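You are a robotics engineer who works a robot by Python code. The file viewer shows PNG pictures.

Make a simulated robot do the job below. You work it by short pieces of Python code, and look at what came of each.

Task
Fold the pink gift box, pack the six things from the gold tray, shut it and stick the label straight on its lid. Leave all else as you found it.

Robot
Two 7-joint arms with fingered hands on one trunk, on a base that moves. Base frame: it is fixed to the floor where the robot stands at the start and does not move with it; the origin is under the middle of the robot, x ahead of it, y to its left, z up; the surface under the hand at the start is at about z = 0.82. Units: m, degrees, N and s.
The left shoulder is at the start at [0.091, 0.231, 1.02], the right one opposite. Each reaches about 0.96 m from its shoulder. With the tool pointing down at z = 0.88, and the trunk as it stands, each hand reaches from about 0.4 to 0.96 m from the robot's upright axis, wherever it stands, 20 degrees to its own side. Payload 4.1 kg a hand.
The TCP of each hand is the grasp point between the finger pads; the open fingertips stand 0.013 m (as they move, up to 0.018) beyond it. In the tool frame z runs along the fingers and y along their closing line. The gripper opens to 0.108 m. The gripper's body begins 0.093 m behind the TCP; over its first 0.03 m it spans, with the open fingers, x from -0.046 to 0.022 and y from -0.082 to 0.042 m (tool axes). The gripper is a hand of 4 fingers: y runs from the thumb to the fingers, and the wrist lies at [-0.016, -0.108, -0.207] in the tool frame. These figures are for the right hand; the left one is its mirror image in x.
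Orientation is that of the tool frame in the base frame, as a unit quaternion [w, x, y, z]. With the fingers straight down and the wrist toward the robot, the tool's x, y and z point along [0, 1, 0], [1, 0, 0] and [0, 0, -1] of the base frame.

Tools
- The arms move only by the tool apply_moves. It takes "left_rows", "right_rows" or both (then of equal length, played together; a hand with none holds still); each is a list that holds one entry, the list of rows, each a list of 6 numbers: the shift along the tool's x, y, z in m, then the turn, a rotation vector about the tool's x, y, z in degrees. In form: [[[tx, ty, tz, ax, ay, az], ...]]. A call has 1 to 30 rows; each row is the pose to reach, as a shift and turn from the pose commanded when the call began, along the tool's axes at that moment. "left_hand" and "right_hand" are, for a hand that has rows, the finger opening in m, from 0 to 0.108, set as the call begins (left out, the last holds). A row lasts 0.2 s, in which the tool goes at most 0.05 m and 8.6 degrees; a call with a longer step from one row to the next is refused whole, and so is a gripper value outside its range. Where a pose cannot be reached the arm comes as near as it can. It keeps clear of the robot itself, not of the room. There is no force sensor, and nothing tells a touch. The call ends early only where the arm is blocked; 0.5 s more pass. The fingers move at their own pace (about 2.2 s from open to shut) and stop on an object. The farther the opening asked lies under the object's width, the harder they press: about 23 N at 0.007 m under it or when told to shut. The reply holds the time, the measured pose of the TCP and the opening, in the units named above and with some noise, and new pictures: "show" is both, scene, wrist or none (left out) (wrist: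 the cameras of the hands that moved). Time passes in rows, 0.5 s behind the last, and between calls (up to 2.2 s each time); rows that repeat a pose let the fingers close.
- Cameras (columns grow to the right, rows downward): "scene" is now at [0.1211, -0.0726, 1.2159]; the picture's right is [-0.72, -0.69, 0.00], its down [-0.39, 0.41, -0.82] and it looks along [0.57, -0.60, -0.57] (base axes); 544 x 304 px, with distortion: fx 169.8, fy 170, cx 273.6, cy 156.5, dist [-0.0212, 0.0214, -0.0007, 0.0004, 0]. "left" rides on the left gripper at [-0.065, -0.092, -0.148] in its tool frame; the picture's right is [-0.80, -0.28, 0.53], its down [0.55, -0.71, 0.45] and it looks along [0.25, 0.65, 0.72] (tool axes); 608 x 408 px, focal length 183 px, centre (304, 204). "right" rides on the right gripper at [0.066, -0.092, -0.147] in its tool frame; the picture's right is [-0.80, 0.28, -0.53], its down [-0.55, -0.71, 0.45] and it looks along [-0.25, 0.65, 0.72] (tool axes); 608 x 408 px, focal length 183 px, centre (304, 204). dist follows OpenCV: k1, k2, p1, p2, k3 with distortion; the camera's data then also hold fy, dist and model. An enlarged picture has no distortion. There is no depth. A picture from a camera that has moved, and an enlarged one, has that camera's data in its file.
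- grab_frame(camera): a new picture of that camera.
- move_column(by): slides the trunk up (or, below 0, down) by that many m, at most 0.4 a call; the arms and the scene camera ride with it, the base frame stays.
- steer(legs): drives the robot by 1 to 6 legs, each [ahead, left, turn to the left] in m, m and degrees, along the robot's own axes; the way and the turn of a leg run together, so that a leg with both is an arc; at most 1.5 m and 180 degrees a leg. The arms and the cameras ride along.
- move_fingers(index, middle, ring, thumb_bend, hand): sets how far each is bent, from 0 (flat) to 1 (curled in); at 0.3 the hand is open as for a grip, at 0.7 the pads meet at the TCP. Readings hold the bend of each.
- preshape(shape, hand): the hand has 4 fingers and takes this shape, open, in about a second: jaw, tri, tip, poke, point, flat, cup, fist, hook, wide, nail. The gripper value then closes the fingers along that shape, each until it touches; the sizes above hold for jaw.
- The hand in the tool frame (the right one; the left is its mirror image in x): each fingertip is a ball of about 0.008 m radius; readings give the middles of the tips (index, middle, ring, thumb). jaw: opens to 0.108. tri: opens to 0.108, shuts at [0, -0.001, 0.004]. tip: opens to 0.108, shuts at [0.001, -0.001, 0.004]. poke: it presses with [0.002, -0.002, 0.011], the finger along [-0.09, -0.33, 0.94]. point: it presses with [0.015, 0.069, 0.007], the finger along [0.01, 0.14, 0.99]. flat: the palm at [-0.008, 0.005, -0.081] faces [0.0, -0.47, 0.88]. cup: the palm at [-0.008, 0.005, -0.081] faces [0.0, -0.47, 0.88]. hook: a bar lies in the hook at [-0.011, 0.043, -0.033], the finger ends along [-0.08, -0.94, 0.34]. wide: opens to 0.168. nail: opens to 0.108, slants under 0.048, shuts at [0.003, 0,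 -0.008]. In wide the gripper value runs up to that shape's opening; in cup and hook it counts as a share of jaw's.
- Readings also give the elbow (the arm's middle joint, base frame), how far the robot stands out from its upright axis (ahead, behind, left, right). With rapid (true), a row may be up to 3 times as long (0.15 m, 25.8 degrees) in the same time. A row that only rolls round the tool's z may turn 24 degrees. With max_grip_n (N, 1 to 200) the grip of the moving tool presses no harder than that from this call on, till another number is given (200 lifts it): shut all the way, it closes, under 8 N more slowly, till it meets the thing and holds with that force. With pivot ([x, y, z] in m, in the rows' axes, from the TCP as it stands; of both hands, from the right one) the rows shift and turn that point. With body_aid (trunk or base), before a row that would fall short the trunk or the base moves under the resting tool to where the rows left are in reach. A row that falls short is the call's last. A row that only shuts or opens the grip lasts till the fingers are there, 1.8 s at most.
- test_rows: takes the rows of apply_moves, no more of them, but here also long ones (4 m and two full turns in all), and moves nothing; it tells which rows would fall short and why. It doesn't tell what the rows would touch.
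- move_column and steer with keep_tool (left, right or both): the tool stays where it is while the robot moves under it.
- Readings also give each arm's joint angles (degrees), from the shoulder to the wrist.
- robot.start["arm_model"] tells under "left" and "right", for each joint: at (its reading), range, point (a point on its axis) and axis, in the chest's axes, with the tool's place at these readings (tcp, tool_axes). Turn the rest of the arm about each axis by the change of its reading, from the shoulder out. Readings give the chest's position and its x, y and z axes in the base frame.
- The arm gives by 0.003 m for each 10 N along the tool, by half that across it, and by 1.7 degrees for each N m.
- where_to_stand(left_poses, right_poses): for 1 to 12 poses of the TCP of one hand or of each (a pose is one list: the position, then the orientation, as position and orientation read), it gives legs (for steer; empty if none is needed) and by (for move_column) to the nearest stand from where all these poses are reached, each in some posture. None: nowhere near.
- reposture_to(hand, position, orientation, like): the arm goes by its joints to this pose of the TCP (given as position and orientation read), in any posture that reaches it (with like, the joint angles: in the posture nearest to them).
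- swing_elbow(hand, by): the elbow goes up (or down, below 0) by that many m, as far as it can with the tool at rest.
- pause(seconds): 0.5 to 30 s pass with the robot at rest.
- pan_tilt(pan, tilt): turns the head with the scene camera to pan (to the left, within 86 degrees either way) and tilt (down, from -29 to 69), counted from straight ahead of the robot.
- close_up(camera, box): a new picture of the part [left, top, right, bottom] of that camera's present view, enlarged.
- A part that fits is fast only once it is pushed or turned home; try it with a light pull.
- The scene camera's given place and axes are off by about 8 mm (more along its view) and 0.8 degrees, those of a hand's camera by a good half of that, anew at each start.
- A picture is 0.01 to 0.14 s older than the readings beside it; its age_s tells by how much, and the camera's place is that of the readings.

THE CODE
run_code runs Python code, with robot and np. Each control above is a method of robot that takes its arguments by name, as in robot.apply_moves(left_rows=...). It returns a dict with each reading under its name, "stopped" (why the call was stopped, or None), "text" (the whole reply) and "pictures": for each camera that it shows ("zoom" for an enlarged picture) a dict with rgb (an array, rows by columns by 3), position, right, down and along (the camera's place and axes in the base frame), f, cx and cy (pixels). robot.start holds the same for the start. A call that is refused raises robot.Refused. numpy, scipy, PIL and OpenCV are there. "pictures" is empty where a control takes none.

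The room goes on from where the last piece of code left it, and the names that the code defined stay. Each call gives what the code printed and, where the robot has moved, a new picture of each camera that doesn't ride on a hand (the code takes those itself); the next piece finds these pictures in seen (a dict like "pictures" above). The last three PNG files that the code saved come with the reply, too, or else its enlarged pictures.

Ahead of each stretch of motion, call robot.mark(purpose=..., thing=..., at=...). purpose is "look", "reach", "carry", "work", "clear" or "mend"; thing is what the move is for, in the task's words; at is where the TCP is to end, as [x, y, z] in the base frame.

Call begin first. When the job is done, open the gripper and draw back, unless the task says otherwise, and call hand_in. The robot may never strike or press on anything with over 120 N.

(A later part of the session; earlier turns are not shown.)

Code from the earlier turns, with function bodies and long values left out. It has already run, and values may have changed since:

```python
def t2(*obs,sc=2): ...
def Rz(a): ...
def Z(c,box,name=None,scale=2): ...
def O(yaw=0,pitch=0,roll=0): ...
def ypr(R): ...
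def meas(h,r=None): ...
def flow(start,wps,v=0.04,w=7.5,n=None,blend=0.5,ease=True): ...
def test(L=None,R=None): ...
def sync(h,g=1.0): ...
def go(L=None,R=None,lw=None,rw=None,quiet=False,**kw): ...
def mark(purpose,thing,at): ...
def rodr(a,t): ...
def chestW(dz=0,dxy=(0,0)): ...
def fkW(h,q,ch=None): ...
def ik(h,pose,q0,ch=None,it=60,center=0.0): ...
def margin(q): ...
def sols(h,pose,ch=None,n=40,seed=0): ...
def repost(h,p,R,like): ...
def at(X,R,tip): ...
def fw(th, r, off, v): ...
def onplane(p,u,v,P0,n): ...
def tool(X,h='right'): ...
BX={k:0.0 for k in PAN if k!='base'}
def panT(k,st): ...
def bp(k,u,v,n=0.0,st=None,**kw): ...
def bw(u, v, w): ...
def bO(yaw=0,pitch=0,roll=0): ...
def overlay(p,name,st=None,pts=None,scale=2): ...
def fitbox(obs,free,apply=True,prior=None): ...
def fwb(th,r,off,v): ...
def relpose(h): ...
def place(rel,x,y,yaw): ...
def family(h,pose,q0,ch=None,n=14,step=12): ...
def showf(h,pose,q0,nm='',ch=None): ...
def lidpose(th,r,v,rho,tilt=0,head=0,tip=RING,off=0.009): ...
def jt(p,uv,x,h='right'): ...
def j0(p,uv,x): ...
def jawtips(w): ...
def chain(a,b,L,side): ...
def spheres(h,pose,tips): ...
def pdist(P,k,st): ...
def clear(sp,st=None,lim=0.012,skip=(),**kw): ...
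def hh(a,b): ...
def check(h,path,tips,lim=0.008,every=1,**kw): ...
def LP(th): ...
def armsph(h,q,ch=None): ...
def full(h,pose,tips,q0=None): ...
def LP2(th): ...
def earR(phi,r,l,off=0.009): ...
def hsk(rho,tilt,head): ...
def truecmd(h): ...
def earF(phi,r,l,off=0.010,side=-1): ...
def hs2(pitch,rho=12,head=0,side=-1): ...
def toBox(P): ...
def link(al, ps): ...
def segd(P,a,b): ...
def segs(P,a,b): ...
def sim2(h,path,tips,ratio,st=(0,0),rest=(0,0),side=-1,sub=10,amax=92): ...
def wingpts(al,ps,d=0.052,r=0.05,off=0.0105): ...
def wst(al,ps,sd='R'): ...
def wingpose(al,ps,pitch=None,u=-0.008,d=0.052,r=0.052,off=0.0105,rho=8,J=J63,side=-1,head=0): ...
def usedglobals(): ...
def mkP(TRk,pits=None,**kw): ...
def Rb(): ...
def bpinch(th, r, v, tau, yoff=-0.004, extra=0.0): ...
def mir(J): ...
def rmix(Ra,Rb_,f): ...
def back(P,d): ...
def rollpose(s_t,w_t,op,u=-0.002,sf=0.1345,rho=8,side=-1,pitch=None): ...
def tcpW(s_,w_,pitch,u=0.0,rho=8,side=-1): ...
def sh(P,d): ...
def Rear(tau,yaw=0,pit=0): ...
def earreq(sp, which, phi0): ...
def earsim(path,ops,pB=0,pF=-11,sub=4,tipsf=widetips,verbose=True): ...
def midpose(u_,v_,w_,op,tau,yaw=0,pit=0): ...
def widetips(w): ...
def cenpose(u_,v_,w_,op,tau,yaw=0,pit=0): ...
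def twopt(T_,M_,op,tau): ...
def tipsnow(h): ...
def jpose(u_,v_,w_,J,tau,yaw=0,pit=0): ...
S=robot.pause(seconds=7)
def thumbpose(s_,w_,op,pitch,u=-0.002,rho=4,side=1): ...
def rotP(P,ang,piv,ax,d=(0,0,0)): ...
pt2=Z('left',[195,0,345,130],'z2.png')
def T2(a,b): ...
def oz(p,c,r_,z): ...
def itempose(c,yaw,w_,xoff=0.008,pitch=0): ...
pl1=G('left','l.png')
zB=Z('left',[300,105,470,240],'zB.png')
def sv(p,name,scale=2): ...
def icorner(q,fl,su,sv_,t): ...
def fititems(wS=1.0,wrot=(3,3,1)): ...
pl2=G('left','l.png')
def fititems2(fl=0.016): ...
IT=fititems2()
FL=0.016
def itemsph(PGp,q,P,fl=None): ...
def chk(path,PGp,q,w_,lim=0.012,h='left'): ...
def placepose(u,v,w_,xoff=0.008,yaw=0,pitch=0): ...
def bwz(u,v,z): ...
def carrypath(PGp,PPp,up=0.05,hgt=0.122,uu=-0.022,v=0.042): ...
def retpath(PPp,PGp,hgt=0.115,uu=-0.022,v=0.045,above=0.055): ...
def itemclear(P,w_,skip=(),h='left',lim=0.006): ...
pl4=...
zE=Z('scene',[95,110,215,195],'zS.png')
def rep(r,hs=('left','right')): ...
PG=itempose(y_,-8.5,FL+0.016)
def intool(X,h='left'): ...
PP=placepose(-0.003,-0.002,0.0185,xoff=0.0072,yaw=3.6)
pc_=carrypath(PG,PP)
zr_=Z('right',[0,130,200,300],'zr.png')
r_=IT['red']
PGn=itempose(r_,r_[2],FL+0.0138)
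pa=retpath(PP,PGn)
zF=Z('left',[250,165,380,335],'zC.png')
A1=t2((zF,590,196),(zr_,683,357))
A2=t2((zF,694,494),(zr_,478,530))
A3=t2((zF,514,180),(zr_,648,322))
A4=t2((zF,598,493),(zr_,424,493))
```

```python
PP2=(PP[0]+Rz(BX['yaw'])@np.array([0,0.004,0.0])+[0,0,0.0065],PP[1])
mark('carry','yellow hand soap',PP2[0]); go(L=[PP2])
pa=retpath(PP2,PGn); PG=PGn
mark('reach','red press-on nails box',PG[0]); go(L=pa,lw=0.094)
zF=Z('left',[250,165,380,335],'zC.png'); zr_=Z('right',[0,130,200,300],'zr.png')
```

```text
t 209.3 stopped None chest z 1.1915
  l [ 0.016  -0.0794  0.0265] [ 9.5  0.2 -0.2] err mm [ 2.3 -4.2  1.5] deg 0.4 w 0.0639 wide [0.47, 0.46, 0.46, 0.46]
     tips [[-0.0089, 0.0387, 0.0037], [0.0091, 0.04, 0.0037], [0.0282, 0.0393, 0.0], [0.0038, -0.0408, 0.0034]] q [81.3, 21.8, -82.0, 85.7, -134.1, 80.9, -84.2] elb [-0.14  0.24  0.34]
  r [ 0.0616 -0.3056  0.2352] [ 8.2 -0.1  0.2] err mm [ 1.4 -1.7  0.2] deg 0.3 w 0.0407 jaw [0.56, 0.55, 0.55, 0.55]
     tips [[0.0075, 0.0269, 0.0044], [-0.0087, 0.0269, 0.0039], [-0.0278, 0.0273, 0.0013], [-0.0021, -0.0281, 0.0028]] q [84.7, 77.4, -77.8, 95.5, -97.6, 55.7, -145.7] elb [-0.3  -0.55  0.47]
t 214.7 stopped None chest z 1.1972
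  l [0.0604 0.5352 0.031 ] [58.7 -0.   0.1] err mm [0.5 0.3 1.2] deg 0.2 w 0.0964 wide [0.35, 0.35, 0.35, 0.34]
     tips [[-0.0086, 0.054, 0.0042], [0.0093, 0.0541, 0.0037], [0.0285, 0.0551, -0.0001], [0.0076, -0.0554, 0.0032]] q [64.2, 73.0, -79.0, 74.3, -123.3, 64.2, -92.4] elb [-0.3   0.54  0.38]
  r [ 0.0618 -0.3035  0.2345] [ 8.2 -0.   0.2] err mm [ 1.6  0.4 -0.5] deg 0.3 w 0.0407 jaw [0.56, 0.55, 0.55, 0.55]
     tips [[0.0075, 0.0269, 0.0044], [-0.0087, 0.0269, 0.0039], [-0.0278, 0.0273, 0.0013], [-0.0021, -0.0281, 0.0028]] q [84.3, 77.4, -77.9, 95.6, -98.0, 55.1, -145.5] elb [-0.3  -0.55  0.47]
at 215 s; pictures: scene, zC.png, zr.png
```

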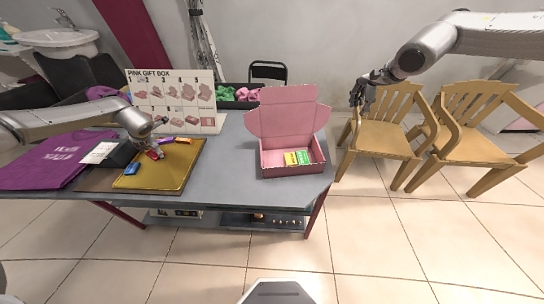

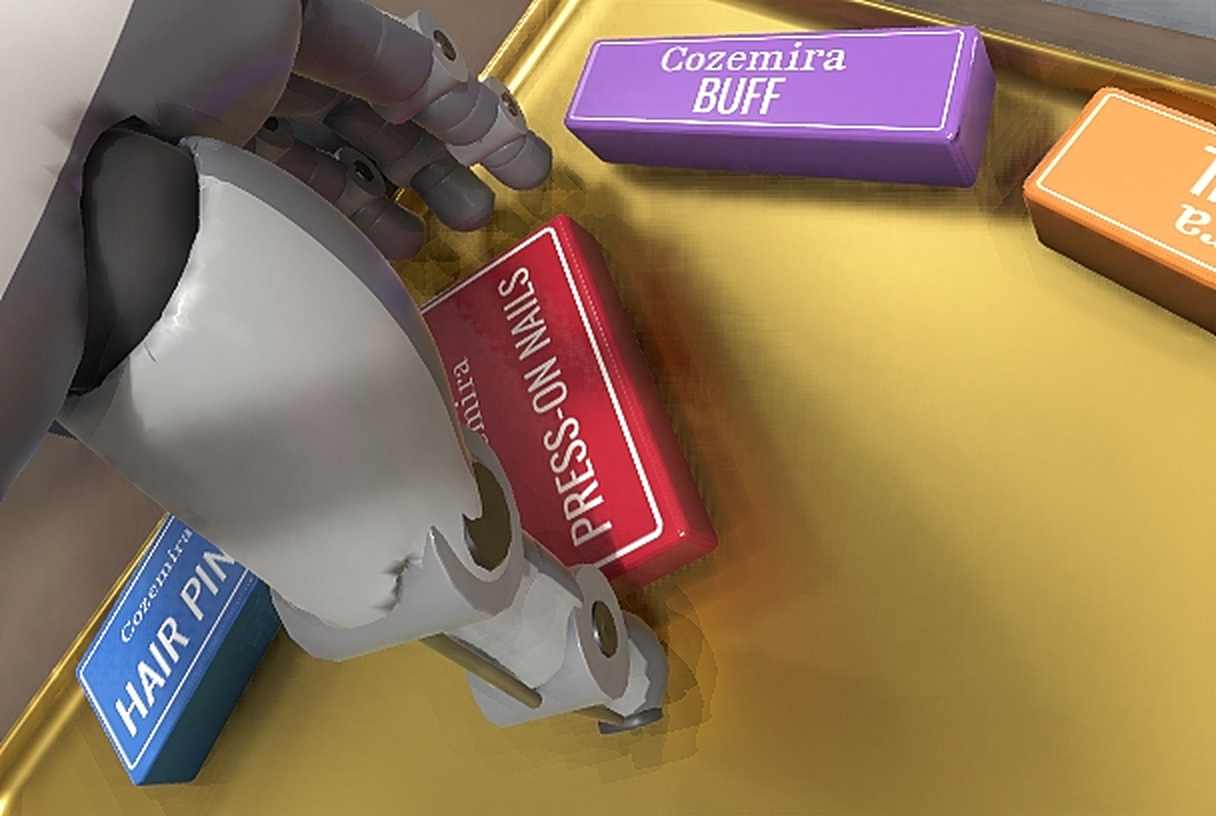

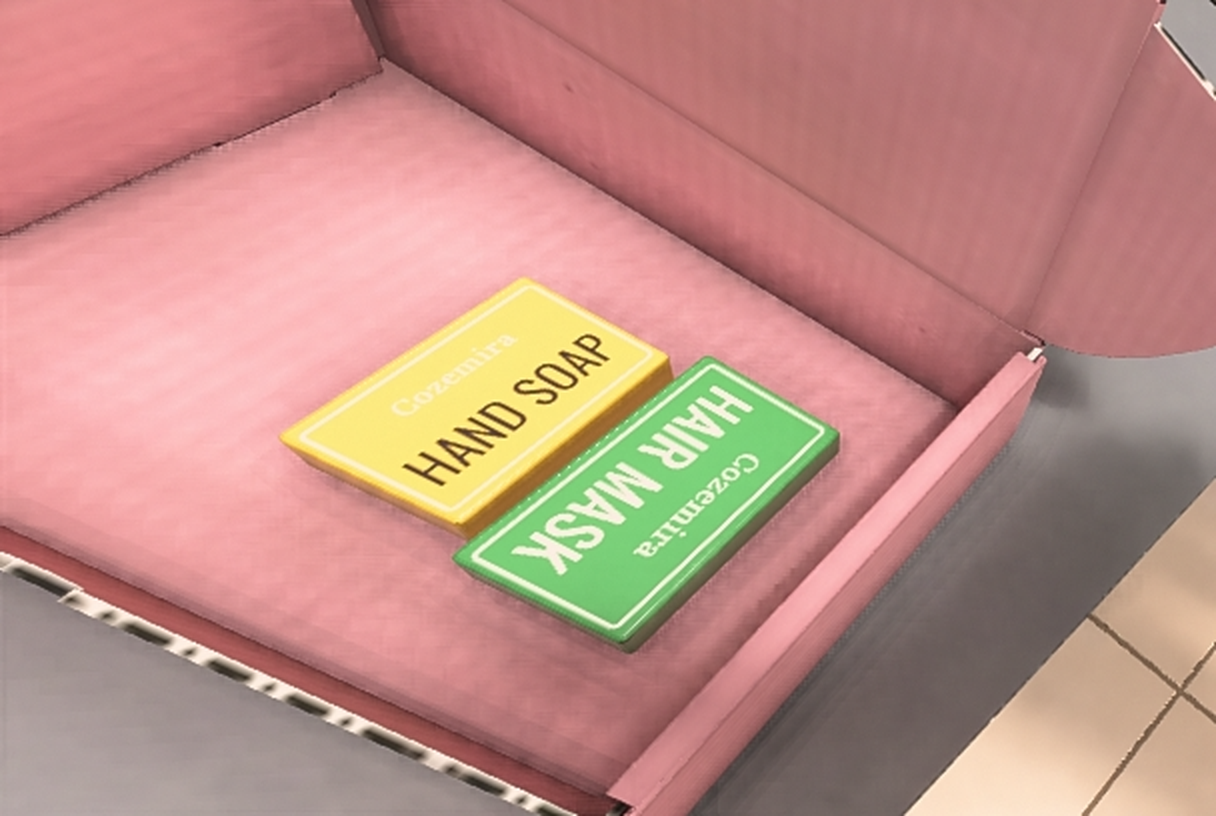

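```python
for c,z in (((563,213),FL+0.0134),((684,536),FL+0.0134),((718,546),FL)): print(np.round(intool(oz(zF,*c,z)),4))
for c in ((523,277),(669,357),(460,526),(279,436)): print('yellow',np.round(toBox(oz(zr_,*c,0.023)),4))
print('purple',[np.round(oz(zF,*c,FL+0.0193),4) for c in ((565,122),(595,40),(978,25),(955,135))])
print('orange',[np.round(oz(zF,*c,FL+0.0215),4) for c in ((1024,190),(1100,87))])
print('blue',[np.round(oz(zF,*c,FL+0.0131),4) for c in ((75,672),(138,786))])
PG=sh(PG,(0,0,-0.0005))
mark('reach','red press-on nails box',PG[0]); go(L=[PG],lw=0.062,max_grip_n=16)
zF=Z('left',[250,165,380,335],'zC.png')
```

```text
[-0.0137  0.0338  0.0016]
[-0.013  -0.0415  0.0016]
[-0.0136 -0.0413  0.015 ]
yellow [0.0328 0.0208 0.023 ]
yellow [ 0.0337 -0.0266  0.023 ]
yellow [-0.0357 -0.0281  0.023 ]
yellow [-0.0358  0.0198  0.023 ]
purple [array([0.1079, 0.5664, 0.0353]), array([0.1295, 0.5731, 0.0353]), array([0.1536, 0.4916, 0.0353]), array([0.1321, 0.485 , 0.0353])]
orange [array([0.1255, 0.4701, 0.0375]), array([0.1458, 0.4678, 0.0375])]
blue [array([-0.0685,  0.6119,  0.0291]), array([-0.0645,  0.5714,  0.0291])]
t 216.2 stopped None chest z 1.1972
  l [0.0606 0.5355 0.031 ] [58.7 -0.   0. ] err mm [0.6 0.6 1.7] deg 0.2 w 0.0695 wide [0.45, 0.44, 0.45, 0.44]
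     tips [[-0.0092, 0.0417, 0.0036], [0.0093, 0.0422, 0.0043], [0.0278, 0.0418, -0.0003], [0.0046, -0.0439, 0.0025]] q [64.2, 73.0, -79.0, 74.4, -123.4, 64.1, -92.3] elb [-0.3   0.54  0.38]
  r [ 0.0617 -0.3036  0.2345] [ 8.2 -0.   0.2] err mm [ 1.5  0.3 -0.5] deg 0.3 w 0.0407 jaw [0.56, 0.55, 0.55, 0.55]
     tips [[0.0075, 0.0269, 0.0044], [-0.0087, 0.0269, 0.0039], [-0.0278, 0.0273, 0.0013], [-0.0021, -0.0281, 0.0028]] q [84.3, 77.4, -78.0, 95.5, -97.9, 55.1, -145.6] elb [-0.3  -0.55  0.47]
at 216 s; pictures: scene, zC.png
```

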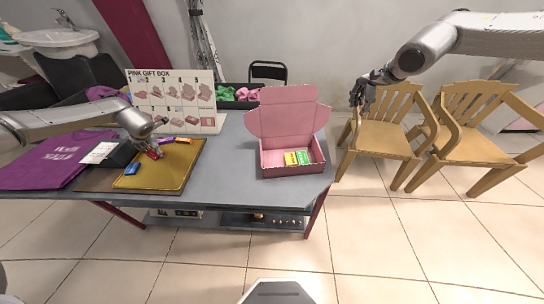

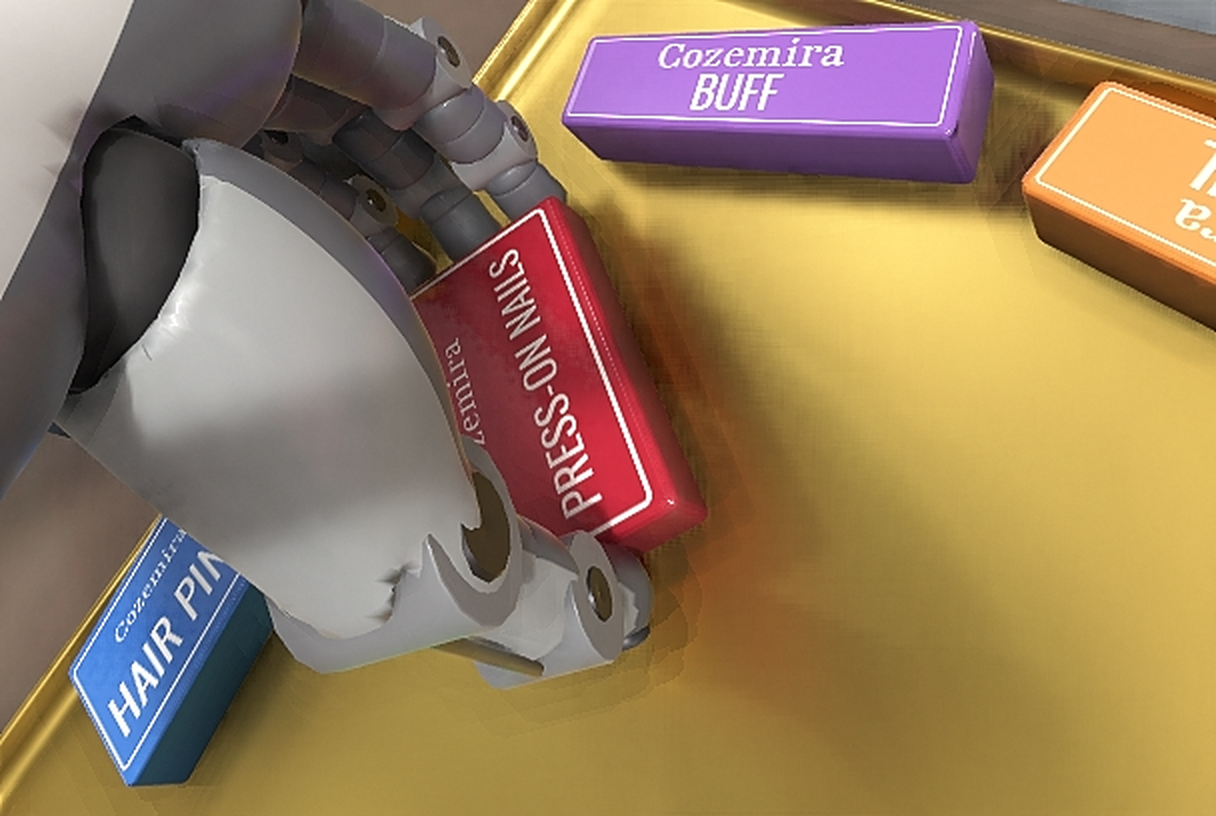

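```python
PGm=(np.array([PG[0][0],PG[0][1],0.0305]),PG[1])
PP=placepose(-0.002,0.055,0.0172,xoff=0.011)
def carry2(P1,PPp,hgt=0.122,uu=-0.022,v=0.042,above=0.035,via=True):
    b=toBox(PPp[0])
    w=[(bwz(uu-0.01,0.22,hgt),rmix(P1[1],PPp[1],0.85))] if via else []
    p1=flow(P1,w+[(bwz(0.7*b[0]+0.3*uu,b[1]+0.012,hgt),PPp[1]),sh(PPp,(0,0,above))],v=v)
    return p1+[sh(PPp,(0,0,above*0.55)),sh(PPp,(0,0,above*0.2)),PPp]
P1=sh(PG,(-0.004,-0.008,0.05))
pc_=carry2(P1,PP); print(len(pc_)); chk(pc_,PGm,r_,0.073)
mark('carry','red press-on nails box',PP[0]); go(L=[sh(PG,(0,0,0.01)),sh(PG,(-0.001,-0.002,0.03)),P1])
zF=Z('left',[250,165,380,335],'zC.png')
```

```text
20
   18 [-0.002  0.044  0.024] base~item(in)8 table~item 10
   19 [-0.002  0.044  0.017] base~item(in)1 table~item 3
t 217.3 stopped None chest z 1.1971
  l [0.0552 0.5262 0.0786] [58.6  0.  -0.1] err mm [-0.7 -0.7 -0.7] deg 0.1 w 0.0695 wide [0.45, 0.45, 0.45, 0.44]
     tips [[-0.0092, 0.0417, 0.0036], [0.0096, 0.0418, 0.0038], [0.0278, 0.0418, -0.0003], [0.0046, -0.0439, 0.0025]] q [67.5, 76.4, -77.9, 79.0, -121.6, 68.7, -93.3] elb [-0.31  0.54  0.41]
  r [ 0.0616 -0.3039  0.2345] [ 8.2 -0.   0.2] err mm [ 1.4 -0.  -0.5] deg 0.3 w 0.0407 jaw [0.56, 0.55, 0.55, 0.55]
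     tips [[0.0075, 0.0269, 0.0044], [-0.0087, 0.0269, 0.0039], [-0.0278, 0.0273, 0.0013], [-0.0021, -0.0281, 0.0028]] q [84.3, 77.3, -78.0, 95.5, -97.9, 55.1, -145.6] elb [-0.3  -0.55  0.47]
at 217 s; pictures: scene, zC.png
```

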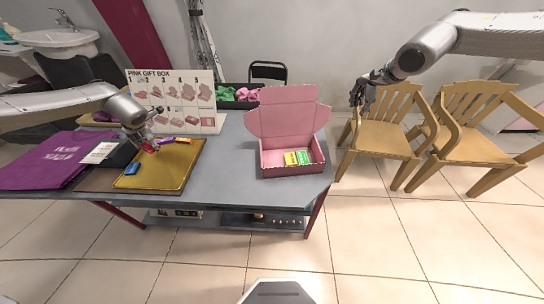

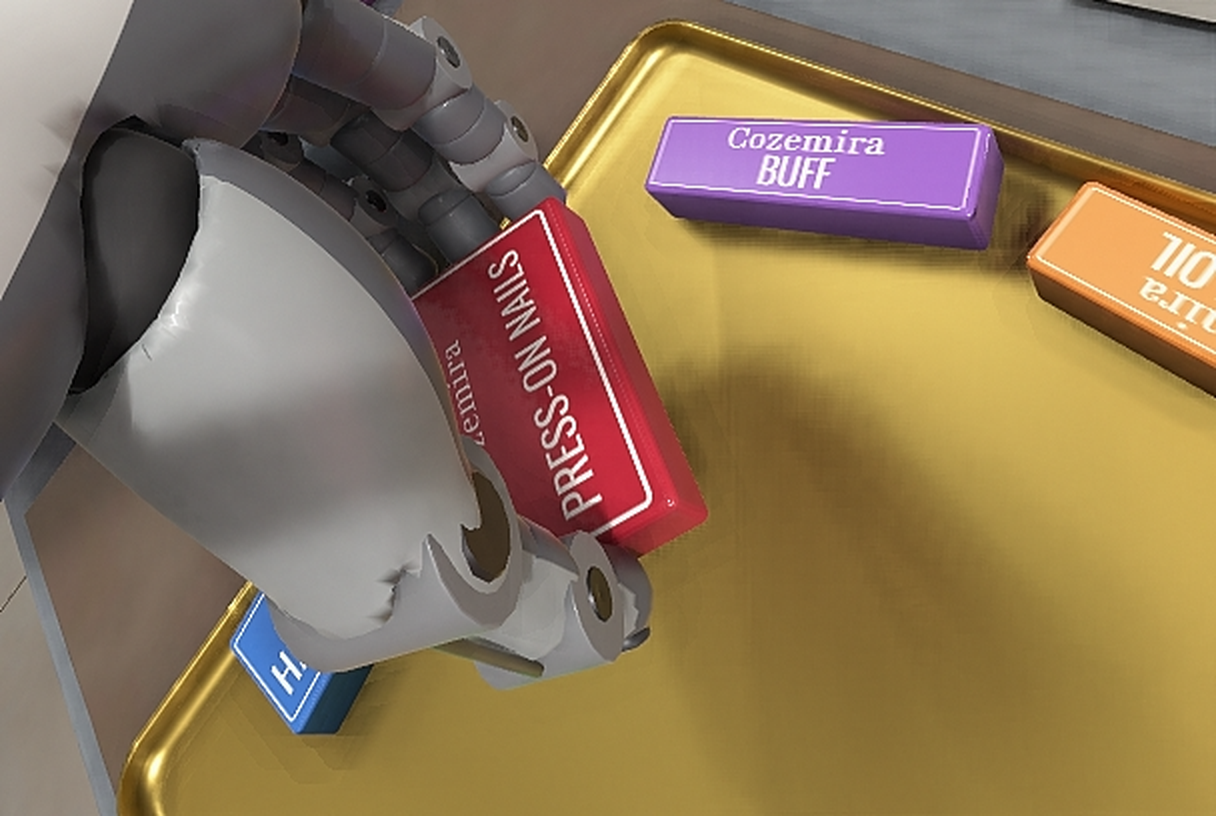

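```python
go(L=pc_)
zr_=Z('right',[0,130,200,300],'zr.png'); zF=Z('left',[250,165,380,335],'zC.png')
IT['blue'][:3]=[-0.0365,0.594,5.0]; IT['purple'][:3]=[0.1315,0.5295,106.4]; IT['orange'][:2]=[0.1305,0.432]
b_=IT['blue']
def simq(h,path,q0=None,center=0.02):
    q=np.array(q0 if q0 is not None else S[h+'_joint angles'],float); out=[]
    for P in path: q,e,_=ik(h,P,q,it=60); out.append((q.copy(),e))
    return out
for yw,rl in ((5,0),(10,0),(10,4),(15,0)):
    Rm=O(yw,0,rl); P=(np.array([b_[0],b_[1],FL+0.0145])-Rm@[0.006,0,0],Rm)
    o=simq('left',retpath(PP,P)); print(yw,rl,np.round(o[-1][0]),round(o[-1][1],4))
```

```text
t 222.6 stopped None chest z 1.1976
  l [ 0.0096 -0.0252  0.017 ] [ 6.4 -0.   0. ] err mm [ 0.7  1.1 -0.2] deg 0.2 w 0.0679 wide [0.45, 0.45, 0.45, 0.45]
     tips [[-0.0095, 0.0404, 0.0033], [0.0089, 0.0415, 0.004], [0.0275, 0.0413, -0.0002], [0.0046, -0.0439, 0.0025]] q [77.5, 29.3, -82.0, 92.8, -136.8, 78.2, -86.9] elb [-0.15  0.29  0.33]
  r [ 0.0619 -0.3048  0.233 ] [ 8.2 -0.1  0.2] err mm [ 1.7 -0.9 -2. ] deg 0.3 w 0.0407 jaw [0.56, 0.55, 0.55, 0.55]
     tips [[0.0075, 0.0269, 0.0044], [-0.0087, 0.0269, 0.0039], [-0.0278, 0.0273, 0.0013], [-0.0021, -0.0281, 0.0028]] q [84.3, 77.4, -78.0, 95.6, -98.0, 55.1, -145.4] elb [-0.3  -0.55  0.48]
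5 0 [  17.   86.  -35.   79.  -90.   34. -172.] 0.036
10 0 [  56.   94.  -91.   82.  -80.   18. -170.] 0.0003
10 4 [  59.   93.  -91.   83.  -95.   22. -157.] 0.0
15 0 [  57.   93.  -90.   83.  -93.   21. -153.] 0.0
at 223 s; pictures: scene, zr.png, zC.png
```

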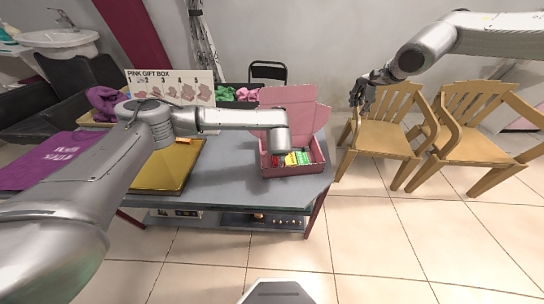

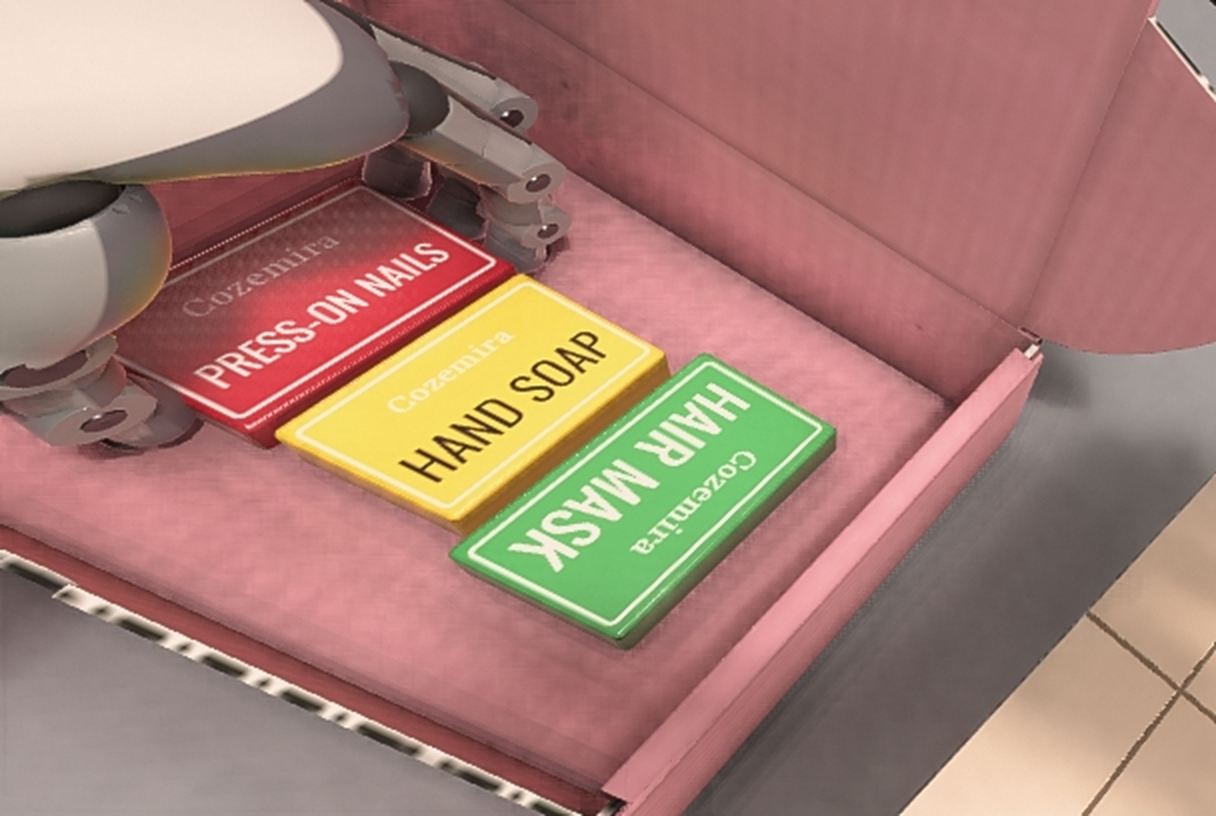

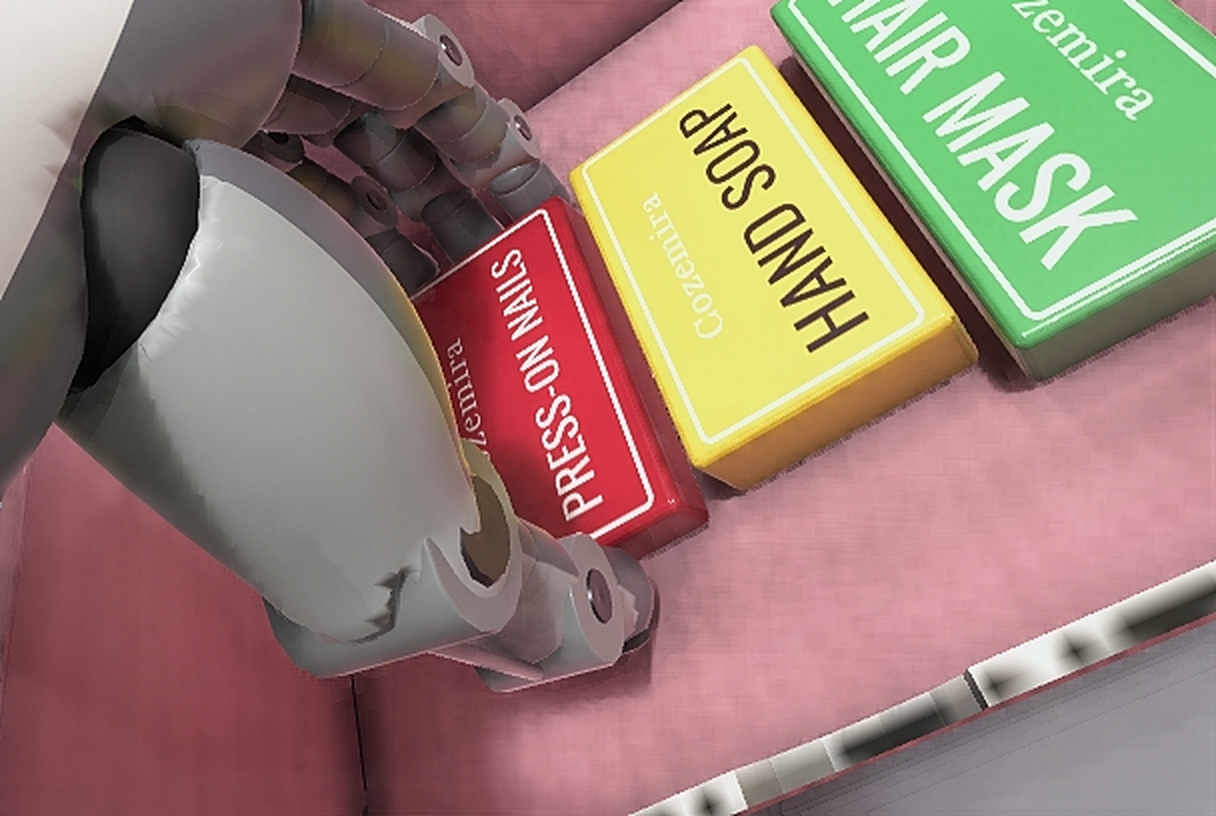

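```python
print('disp bottom',oz(zE,300,415,0.012),oz(zE,412,288,0.012),oz(zE,112,410,0.012),oz(zB,122,305,0.012),oz(pl4,366,664,0.012))
# label corners: scene zE and left camera
sv(pl4,'l.png'); 
print('label FR',t2((zE,130,381),(pt2,276,181)),'label FL',t2((zE,2,374),(pt2,286,132)))
print('label BR',t2((zE,275,227),(pl2,477,222)),'label BL',t2((zE,152,224),(pl2,441,224)))
print('label BR',t2((zE,275,227),(pl1,539,278)),'label BL',t2((zE,152,224),(pl1,497,274)), t2((zE,275,227),(pl4,185,753)))
for yw,rl in ((10,4),(12,3),(8,6),(6,8)):
    Rm=O(yw,0,rl); P=(np.array([b_[0],b_[1],FL+0.015])-Rm@[0.007,0,0],Rm)
    o=simq('left',retpath(PP,P)); print(yw,rl,np.round(o[-1][0]),round(o[-1][1],4),np.round((P[0]+mir(jawtips(0.06))@Rm.T)[:,2],4))
```

```text
disp bottom [-0.0224  0.6511  0.012 ] [0.082  0.6406 0.012 ] [-0.0171  0.7682  0.012 ] [0.0876 0.6444 0.012 ] [0.0849 0.6419 0.012 ]
label FR (array([-0.061 ,  0.6622,  0.0925]), [0.0012, 0.0012]) label FL (array([-0.0571,  0.7318,  0.0941]), [0.0009, 0.0009])
label BR (array([0.0593, 0.6606, 0.0905]), [0.0019, 0.0019]) label BL (array([0.0602, 0.7324, 0.0937]), [0.0022, 0.0022])
label BR (array([0.0635, 0.6672, 0.0868]), [0.0022, 0.0022]) label BL (array([0.0572, 0.7291, 0.0968]), [0.0025, 0.0025]) (array([0.0562, 0.6586, 0.0908]), [0.0, 0.0])
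10 4 [  59.   93.  -91.   83.  -95.   22. -157.] 0.0 [0.0259 0.0272 0.0325 0.0278]
12 3 [  59.   93.  -91.   84.  -96.   22. -154.] 0.0 [0.0262 0.0272 0.0321 0.0278]
8 6 [  60.   93.  -92.   84.  -98.   22. -157.] 0.0 [0.0254 0.0273 0.0332 0.0276]
6 8 [  61.   93.  -92.   85. -100.   22. -157.] 0.0 [0.0248 0.0274 0.0339 0.0275]
at 223 s; pictures: l.png
```

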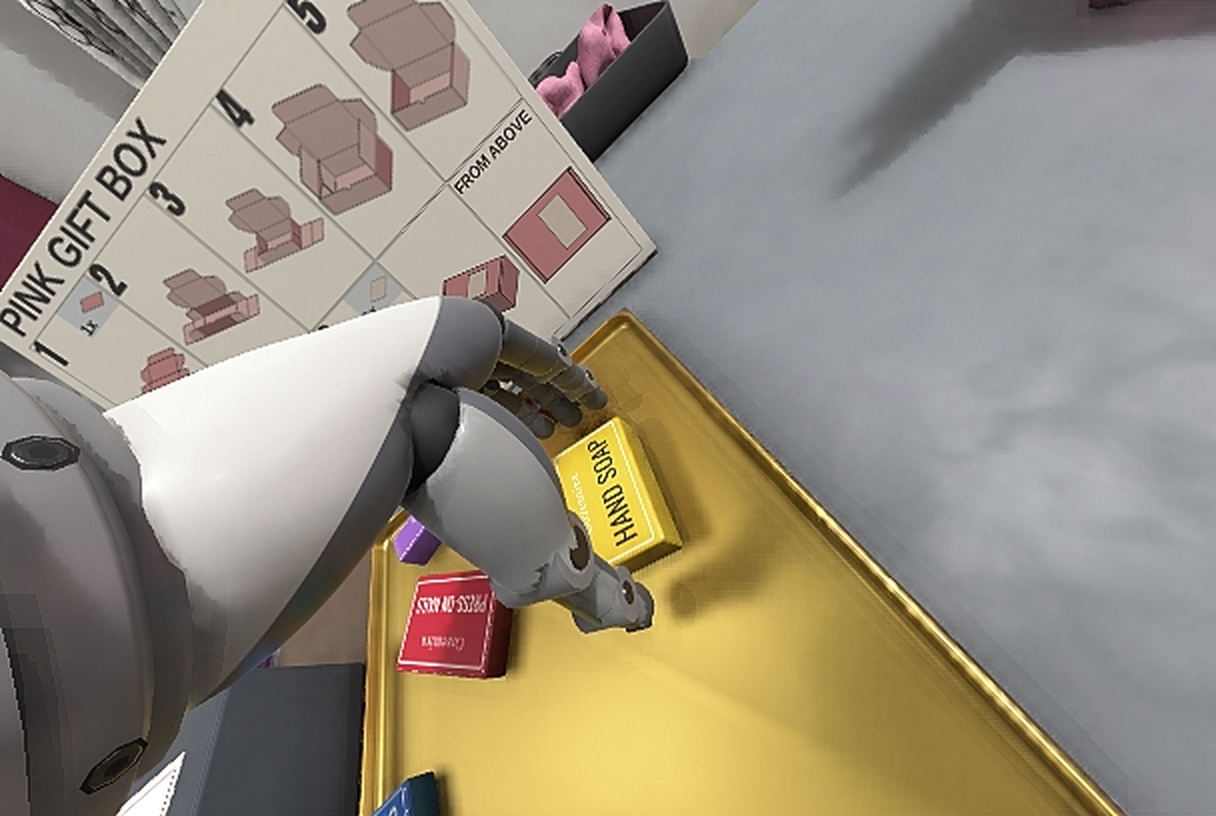

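```python
for z in (0.024,0.028): print('rim',z,[np.round(oz(pl4,*c,z),4) for c in ((377,600),(371,700),(366,800))],[np.round(oz(zE,*c,z),4) for c in ((300,440),(370,352))])
print('blue',[np.round(oz(zE,*c,0.030),4) for c in ((303,452),(380,448),(425,368),(358,371))], [np.round(oz(pl4,*c,0.030),4) for c in ((411,775),(435,772))])
Rm=O(8,0,6); PGn=(np.array([b_[0],b_[1],0.0305])-Rm@[0.006,0,0]*[1,1,0],Rm)
sp=spheres('left',PGn,mir(jawtips(0.084)))
print(sorted([(round(X[1]+r,4),n,np.round(X,3).tolist()) for n,X,r in sp if X[2]-r<0.1],reverse=True)[:5])
pa=retpath(PP,PGn,above=0.06); print(len(pa)); chk(pa,PG,None,0.084,lim=0.008)
for P in pa[-7:]: print(np.round(P[0],3),np.round(ypr(P[1])))
t=test(L=pa)
```

```text
rim 0.024 [array([0.1121, 0.6115, 0.024 ]), array([0.0509, 0.6171, 0.024 ]), array([0.0059, 0.6203, 0.024 ])] [array([-0.0501,  0.6259,  0.024 ]), array([0.0163, 0.6231, 0.024 ])]
rim 0.028 [array([0.1078, 0.6054, 0.028 ]), array([0.0481, 0.6108, 0.028 ]), array([0.0042, 0.614 , 0.028 ])] [array([-0.0532,  0.6213,  0.028 ]), array([0.0127, 0.6185, 0.028 ])]
blue [array([-0.0631,  0.6121,  0.03  ]), array([-0.0609,  0.5697,  0.03  ]), array([-0.0021,  0.5757,  0.03  ]), array([-0.0039,  0.6149,  0.03  ])] [array([-0.0018,  0.5766,  0.03  ]), array([-0.008,  0.56 ,  0.03 ])]
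[(np.float64(0.6306), 'r8', [0.009, 0.623, 0.033]), (np.float64(0.6302), 'r7', [0.012, 0.622, 0.045]), (np.float64(0.6297), 'r6', [0.013, 0.621, 0.057]), (np.float64(0.6291), 'r5', [0.013, 0.62, 0.069]), (np.float64(0.6282), 'r4', [0.012, 0.619, 0.08])]
20
   0 [-0.002  0.044  0.017] base~i8(in)3 table~i8 5
[-0.035  0.434  0.112] [ 8. -0.  4.]
[-0.035  0.477  0.112] [ 8. -0.  5.]
[-0.035  0.521  0.111] [ 8. -0.  5.]
[-0.036  0.564  0.11 ] [ 8. -0.  6.]
[-0.036  0.588  0.08 ] [8. 0. 6.]
[-0.036  0.588  0.046] [8. 0. 6.]
[-0.036  0.588  0.03 ] [8. 0. 6.]
every row is in reach
left fingertips at the last pose, as now bent (base frame): [[0.649, -0.006, 0.846], [0.65, 0.012, 0.846], [0.651, 0.03, 0.853], [0.564, 0.01, 0.848]]
at 223 s; pictures: scene
```

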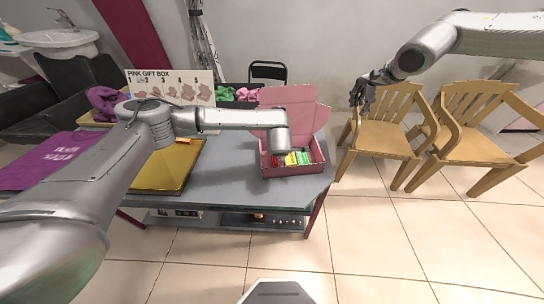

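```python
IT['blue'][:3]=[-0.0335,0.5935,4.5]
Rm=O(7,0,8); PG=(np.array([b_[0],b_[1],0.030])-Rm@[0.007,0,0]*[1,1,0],Rm)
pa=retpath(PP,PG,above=0.06)
pa=pa[:-1]+[sh(PG,(0,0,0.006)),PG]
t=test(L=pa)
if 'short' not in t['text']:
    mark('reach','blue hair pins box',PG[0]); go(L=pa,lw=0.083)
    zF=Z('left',[250,165,380,335],'zC.png'); zE2=Z('scene',[85,130,175,195],'zS.png')
```

```text
every row is in reach
left fingertips at the last pose, as now bent (base frame): [[0.651, -0.008, 0.845], [0.653, 0.01, 0.846], [0.654, 0.027, 0.854], [0.567, 0.009, 0.848]]
t 228.7 stopped None chest z 1.196
  l [-0.0335  0.5875  0.0304] [ 6.9 -0.3  7.9] err mm [-0.8  0.9  0.4] deg 0.3 w 0.0826 wide [0.39, 0.39, 0.39, 0.4]
     tips [[-0.0085, 0.0487, 0.0038], [0.0087, 0.0494, 0.0044], [0.0284, 0.0499, -0.0002], [0.0067, -0.0507, 0.0032]] q [60.3, 92.5, -90.9, 84.3, -101.5, 24.0, -154.9] elb [-0.41  0.59  0.43]
  r [ 0.0611 -0.3035  0.234 ] [ 8.2 -0.   0.2] err mm [ 0.9  0.4 -1. ] deg 0.3 w 0.0407 jaw [0.56, 0.55, 0.55, 0.55]
     tips [[0.0075, 0.0269, 0.0044], [-0.0087, 0.0269, 0.0039], [-0.0278, 0.0273, 0.0013], [-0.0021, -0.0281, 0.0028]] q [84.5, 77.3, -78.1, 95.4, -97.7, 55.1, -145.7] elb [-0.3  -0.55  0.47]
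at 229 s; pictures: scene, zC.png, zS.png
```

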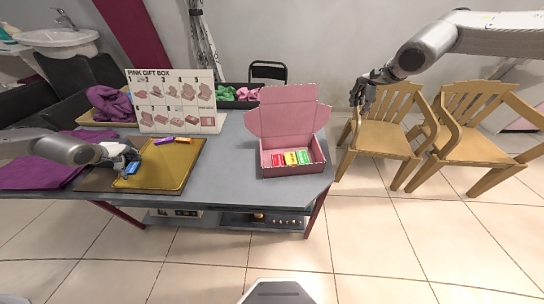

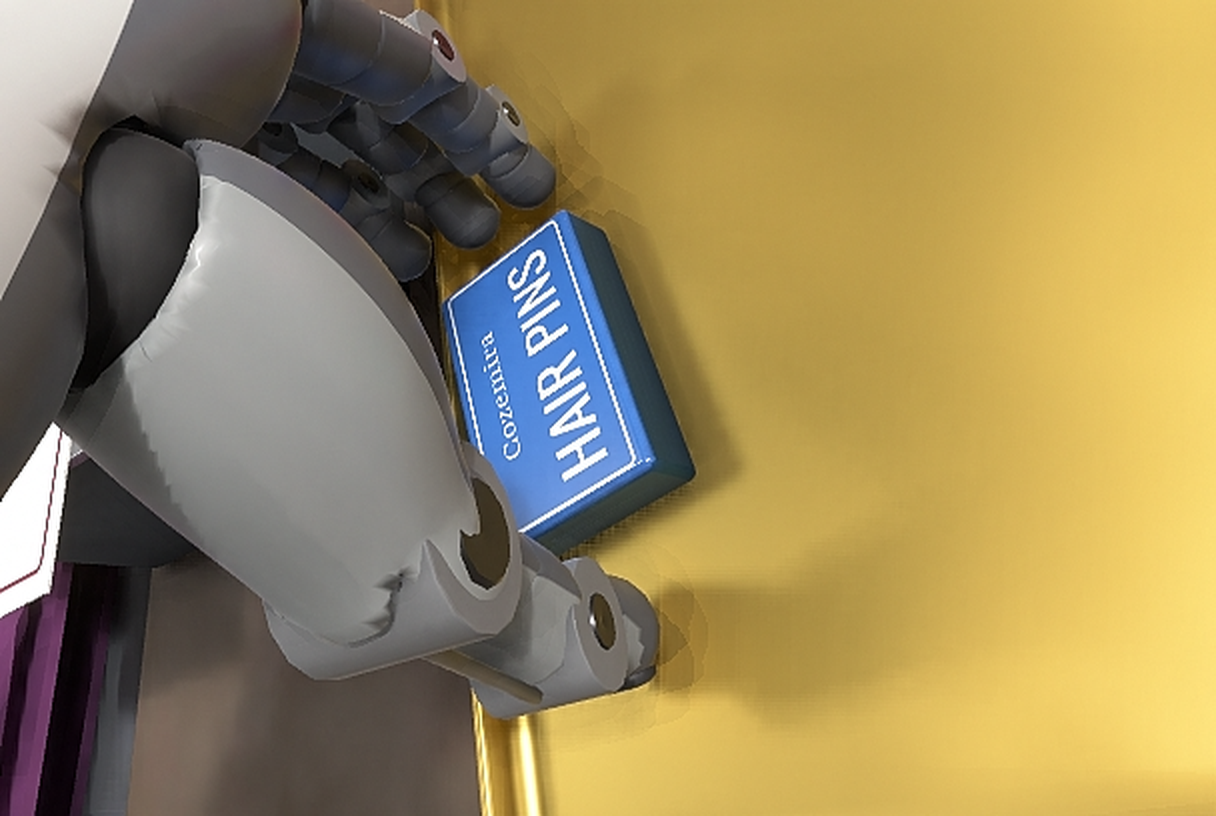

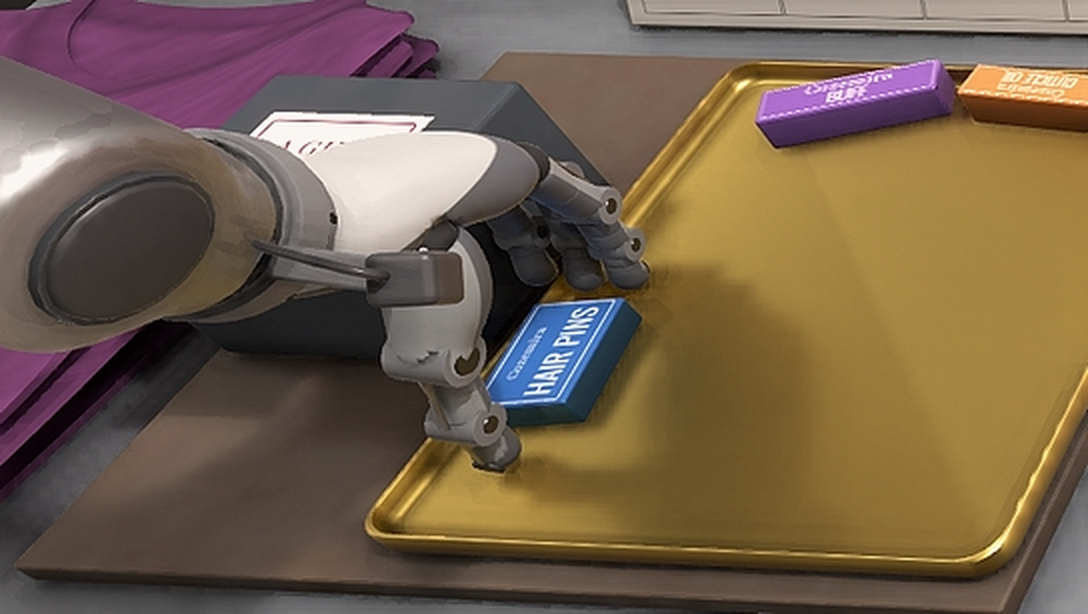

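```python
for c,z in (((563,210),0.030),((650,460),0.030),((442,305),0.030),((696,474),FL)): print(np.round(intool(oz(zF,*c,z)),4),np.round(oz(zF,*c,z),4))
mark('reach','blue hair pins box',PG[0]); go(L=[PG],lw=0.047,max_grip_n=15)
zF=Z('left',[250,165,380,335],'zC.png'); zr_=Z('right',[0,130,200,300],'zr.png')
```

```text
[-0.0152  0.0342 -0.0019] [0.0023 0.5765 0.03  ]
[-0.0134 -0.0259 -0.0013] [-0.0576  0.571   0.03  ]
[0.0242 0.0352 0.0036] [-0.0016  0.6161  0.03  ]
[-0.016  -0.0267  0.0125] [-0.0584  0.5702  0.016 ]
t 230.2 stopped None chest z 1.196
  l [-0.0323  0.5873  0.0307] [ 7.  -0.2  7.9] err mm [0.3 0.7 0.7] deg 0.2 w 0.0548 wide [0.5, 0.49, 0.51, 0.5]
     tips [[-0.0094, 0.035, 0.0048], [0.01, 0.0355, 0.0039], [0.0293, 0.0333, 0.0016], [0.0026, -0.0355, 0.003]] q [60.3, 92.4, -90.9, 84.2, -101.7, 23.9, -154.6] elb [-0.41  0.59  0.43]
  r [ 0.0609 -0.3033  0.2341] [ 8.2 -0.   0.2] err mm [ 0.7  0.6 -0.9] deg 0.3 w 0.0407 jaw [0.56, 0.55, 0.55, 0.55]
     tips [[0.0075, 0.0269, 0.0044], [-0.0087, 0.0269, 0.0039], [-0.0278, 0.0273, 0.0013], [-0.0021, -0.0281, 0.0028]] q [84.5, 77.3, -78.1, 95.4, -97.7, 55.1, -145.7] elb [-0.3  -0.55  0.47]
at 230 s; pictures: scene, zC.png, zr.png
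```

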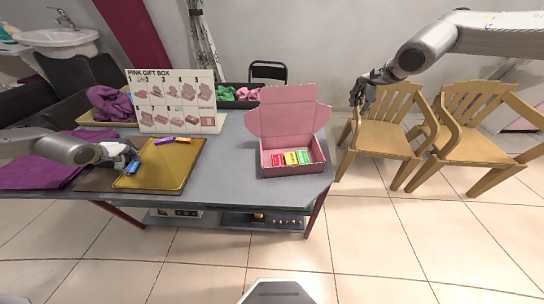

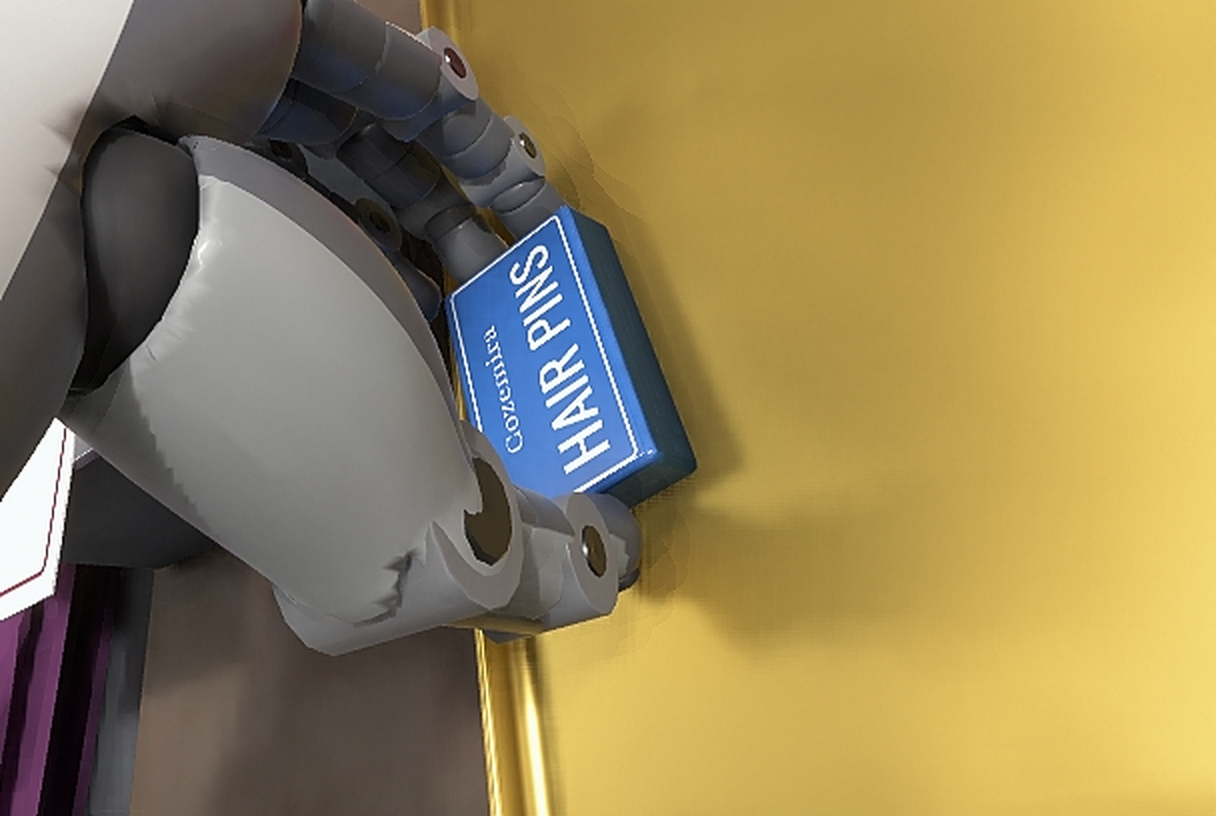

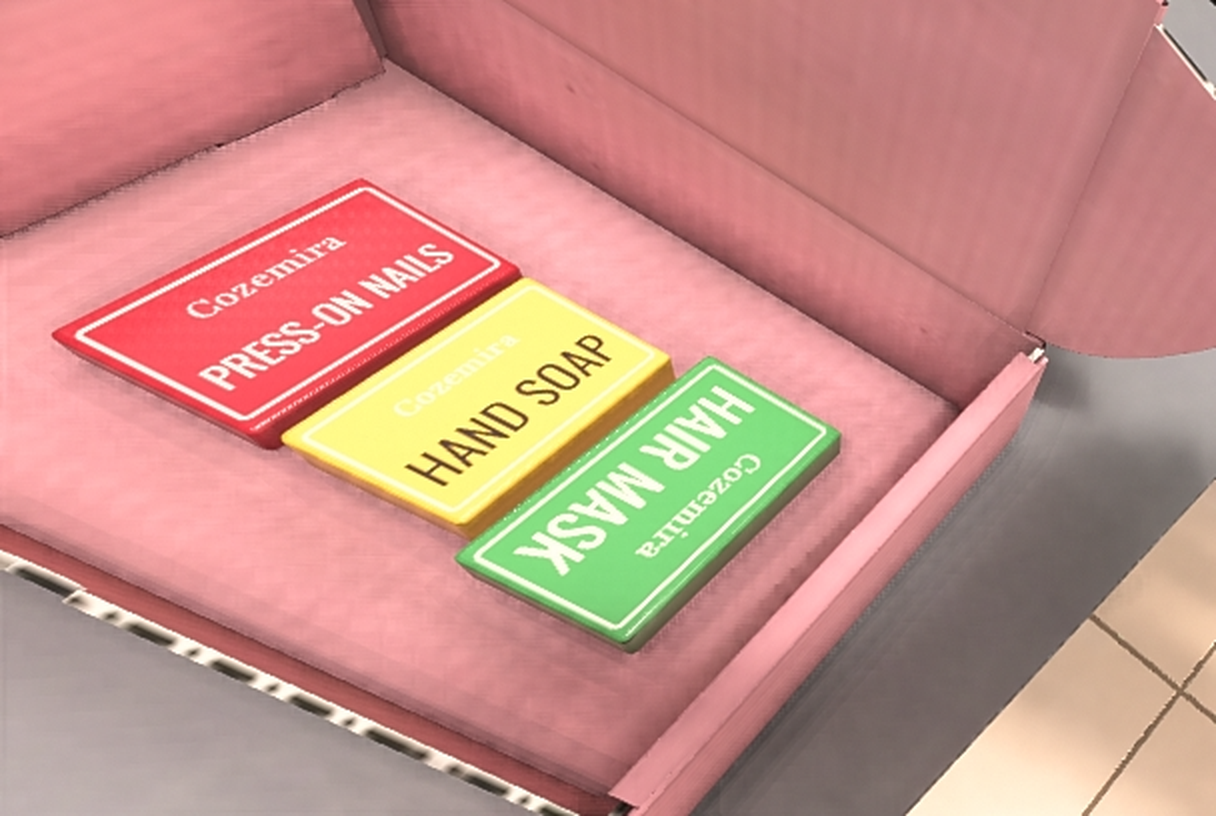

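```python
cs=[toBox(oz(zr_,*c,0.016)) for c in ((362,178),(518,267),(253,436),(51,334))]; print('red',np.round(cs,4),np.round(np.mean(cs,0),4))
Rm=bO(1.7,0,8); X=bwz(np.mean(cs,0)[0],np.mean(cs,0)[1]+0.001,0.0312); PP=(X-(Rm@[0.0055,0.002,0])*[1,1,0],Rm)
P1=sh(PG,(0,-0.014,0.05))
pc_=carry2(P1,PP,hgt=0.12); print(len(pc_)); chk(pc_,PG,b_,0.057)
mark('carry','blue hair pins box',PP[0]); go(L=[sh(PG,(0,-0.001,0.01)),sh(PG,(0,-0.005,0.03)),P1])
zF=Z('left',[250,165,380,335],'zC.png')
if S['left_grip_width']>0.0525:
    t=test(L=pc_)
    if 'short' not in t['text']:
        go(L=pc_); zr_=Z('right',[0,130,200,300],'zr.png'); zF=Z('left',[250,165,380,335],'zC2.png')
```

```text
red [[ 0.0378  0.0767  0.016 ]
 [ 0.0379  0.0281  0.016 ]
 [-0.0367  0.0272  0.016 ]
 [-0.0364  0.0766  0.016 ]] [0.0006 0.0522 0.016 ]
20
t 231.3 stopped None chest z 1.196
  l [-0.033   0.5734  0.0805] [ 7.  -0.2  8.1] err mm [-0.3  0.8  0.5] deg 0.2 w 0.0541 wide [0.5, 0.49, 0.55, 0.51]
     tips [[-0.0094, 0.035, 0.0048], [0.0086, 0.0363, 0.0037], [0.0279, 0.0287, 0.0002], [0.0026, -0.0355, 0.003]] q [63.9, 96.2, -88.4, 89.1, -100.9, 30.1, -155.1] elb [-0.43  0.59  0.45]
  r [ 0.0609 -0.3039  0.234 ] [ 8.2 -0.   0.2] err mm [ 0.7 -0.1 -1. ] deg 0.3 w 0.0407 jaw [0.56, 0.55, 0.55, 0.55]
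     tips [[0.0075, 0.0269, 0.0044], [-0.0087, 0.0269, 0.0039], [-0.0278, 0.0273, 0.0013], [-0.0021, -0.0281, 0.0028]] q [84.5, 77.3, -78.1, 95.3, -97.7, 55.1, -145.8] elb [-0.3  -0.56  0.47]
every row is in reach
left fingertips at the last pose, as now bent (base frame): [[0.588, -0.615, 0.846], [0.59, -0.597, 0.848], [0.583, -0.579, 0.855], [0.518, -0.602, 0.849]]
t 235.8 stopped None chest z 1.1978
  l [ 0.0099 -0.0243  0.0329] [ 7.8 -0.   8. ] err mm [ 0.6 -1.8  1.7] deg 0.2 w 0.053 wide [0.5, 0.49, 0.55, 0.52]
     tips [[-0.0094, 0.035, 0.0048], [0.0098, 0.0361, 0.0048], [0.0279, 0.0287, 0.0002], [0.0026, -0.0355, 0.003]] q [80.8, 25.8, -82.5, 89.4, -134.0, 85.7, -90.4] elb [-0.14  0.26  0.35]
  r [ 0.0609 -0.3058  0.2345] [ 8.2 -0.1  0.2] err mm [ 0.7 -1.9 -0.5] deg 0.3 w 0.0407 jaw [0.56, 0.55, 0.55, 0.55]
     tips [[0.0075, 0.0269, 0.0044], [-0.0087, 0.0269, 0.0039], [-0.0278, 0.0273, 0.0013], [-0.0021, -0.0281, 0.0028]] q [84.5, 77.4, -78.2, 95.6, -97.9, 55.1, -145.4] elb [-0.3  -0.55  0.48]
at 236 s; pictures: scene, zC.png, zr.png, zC2.png
```

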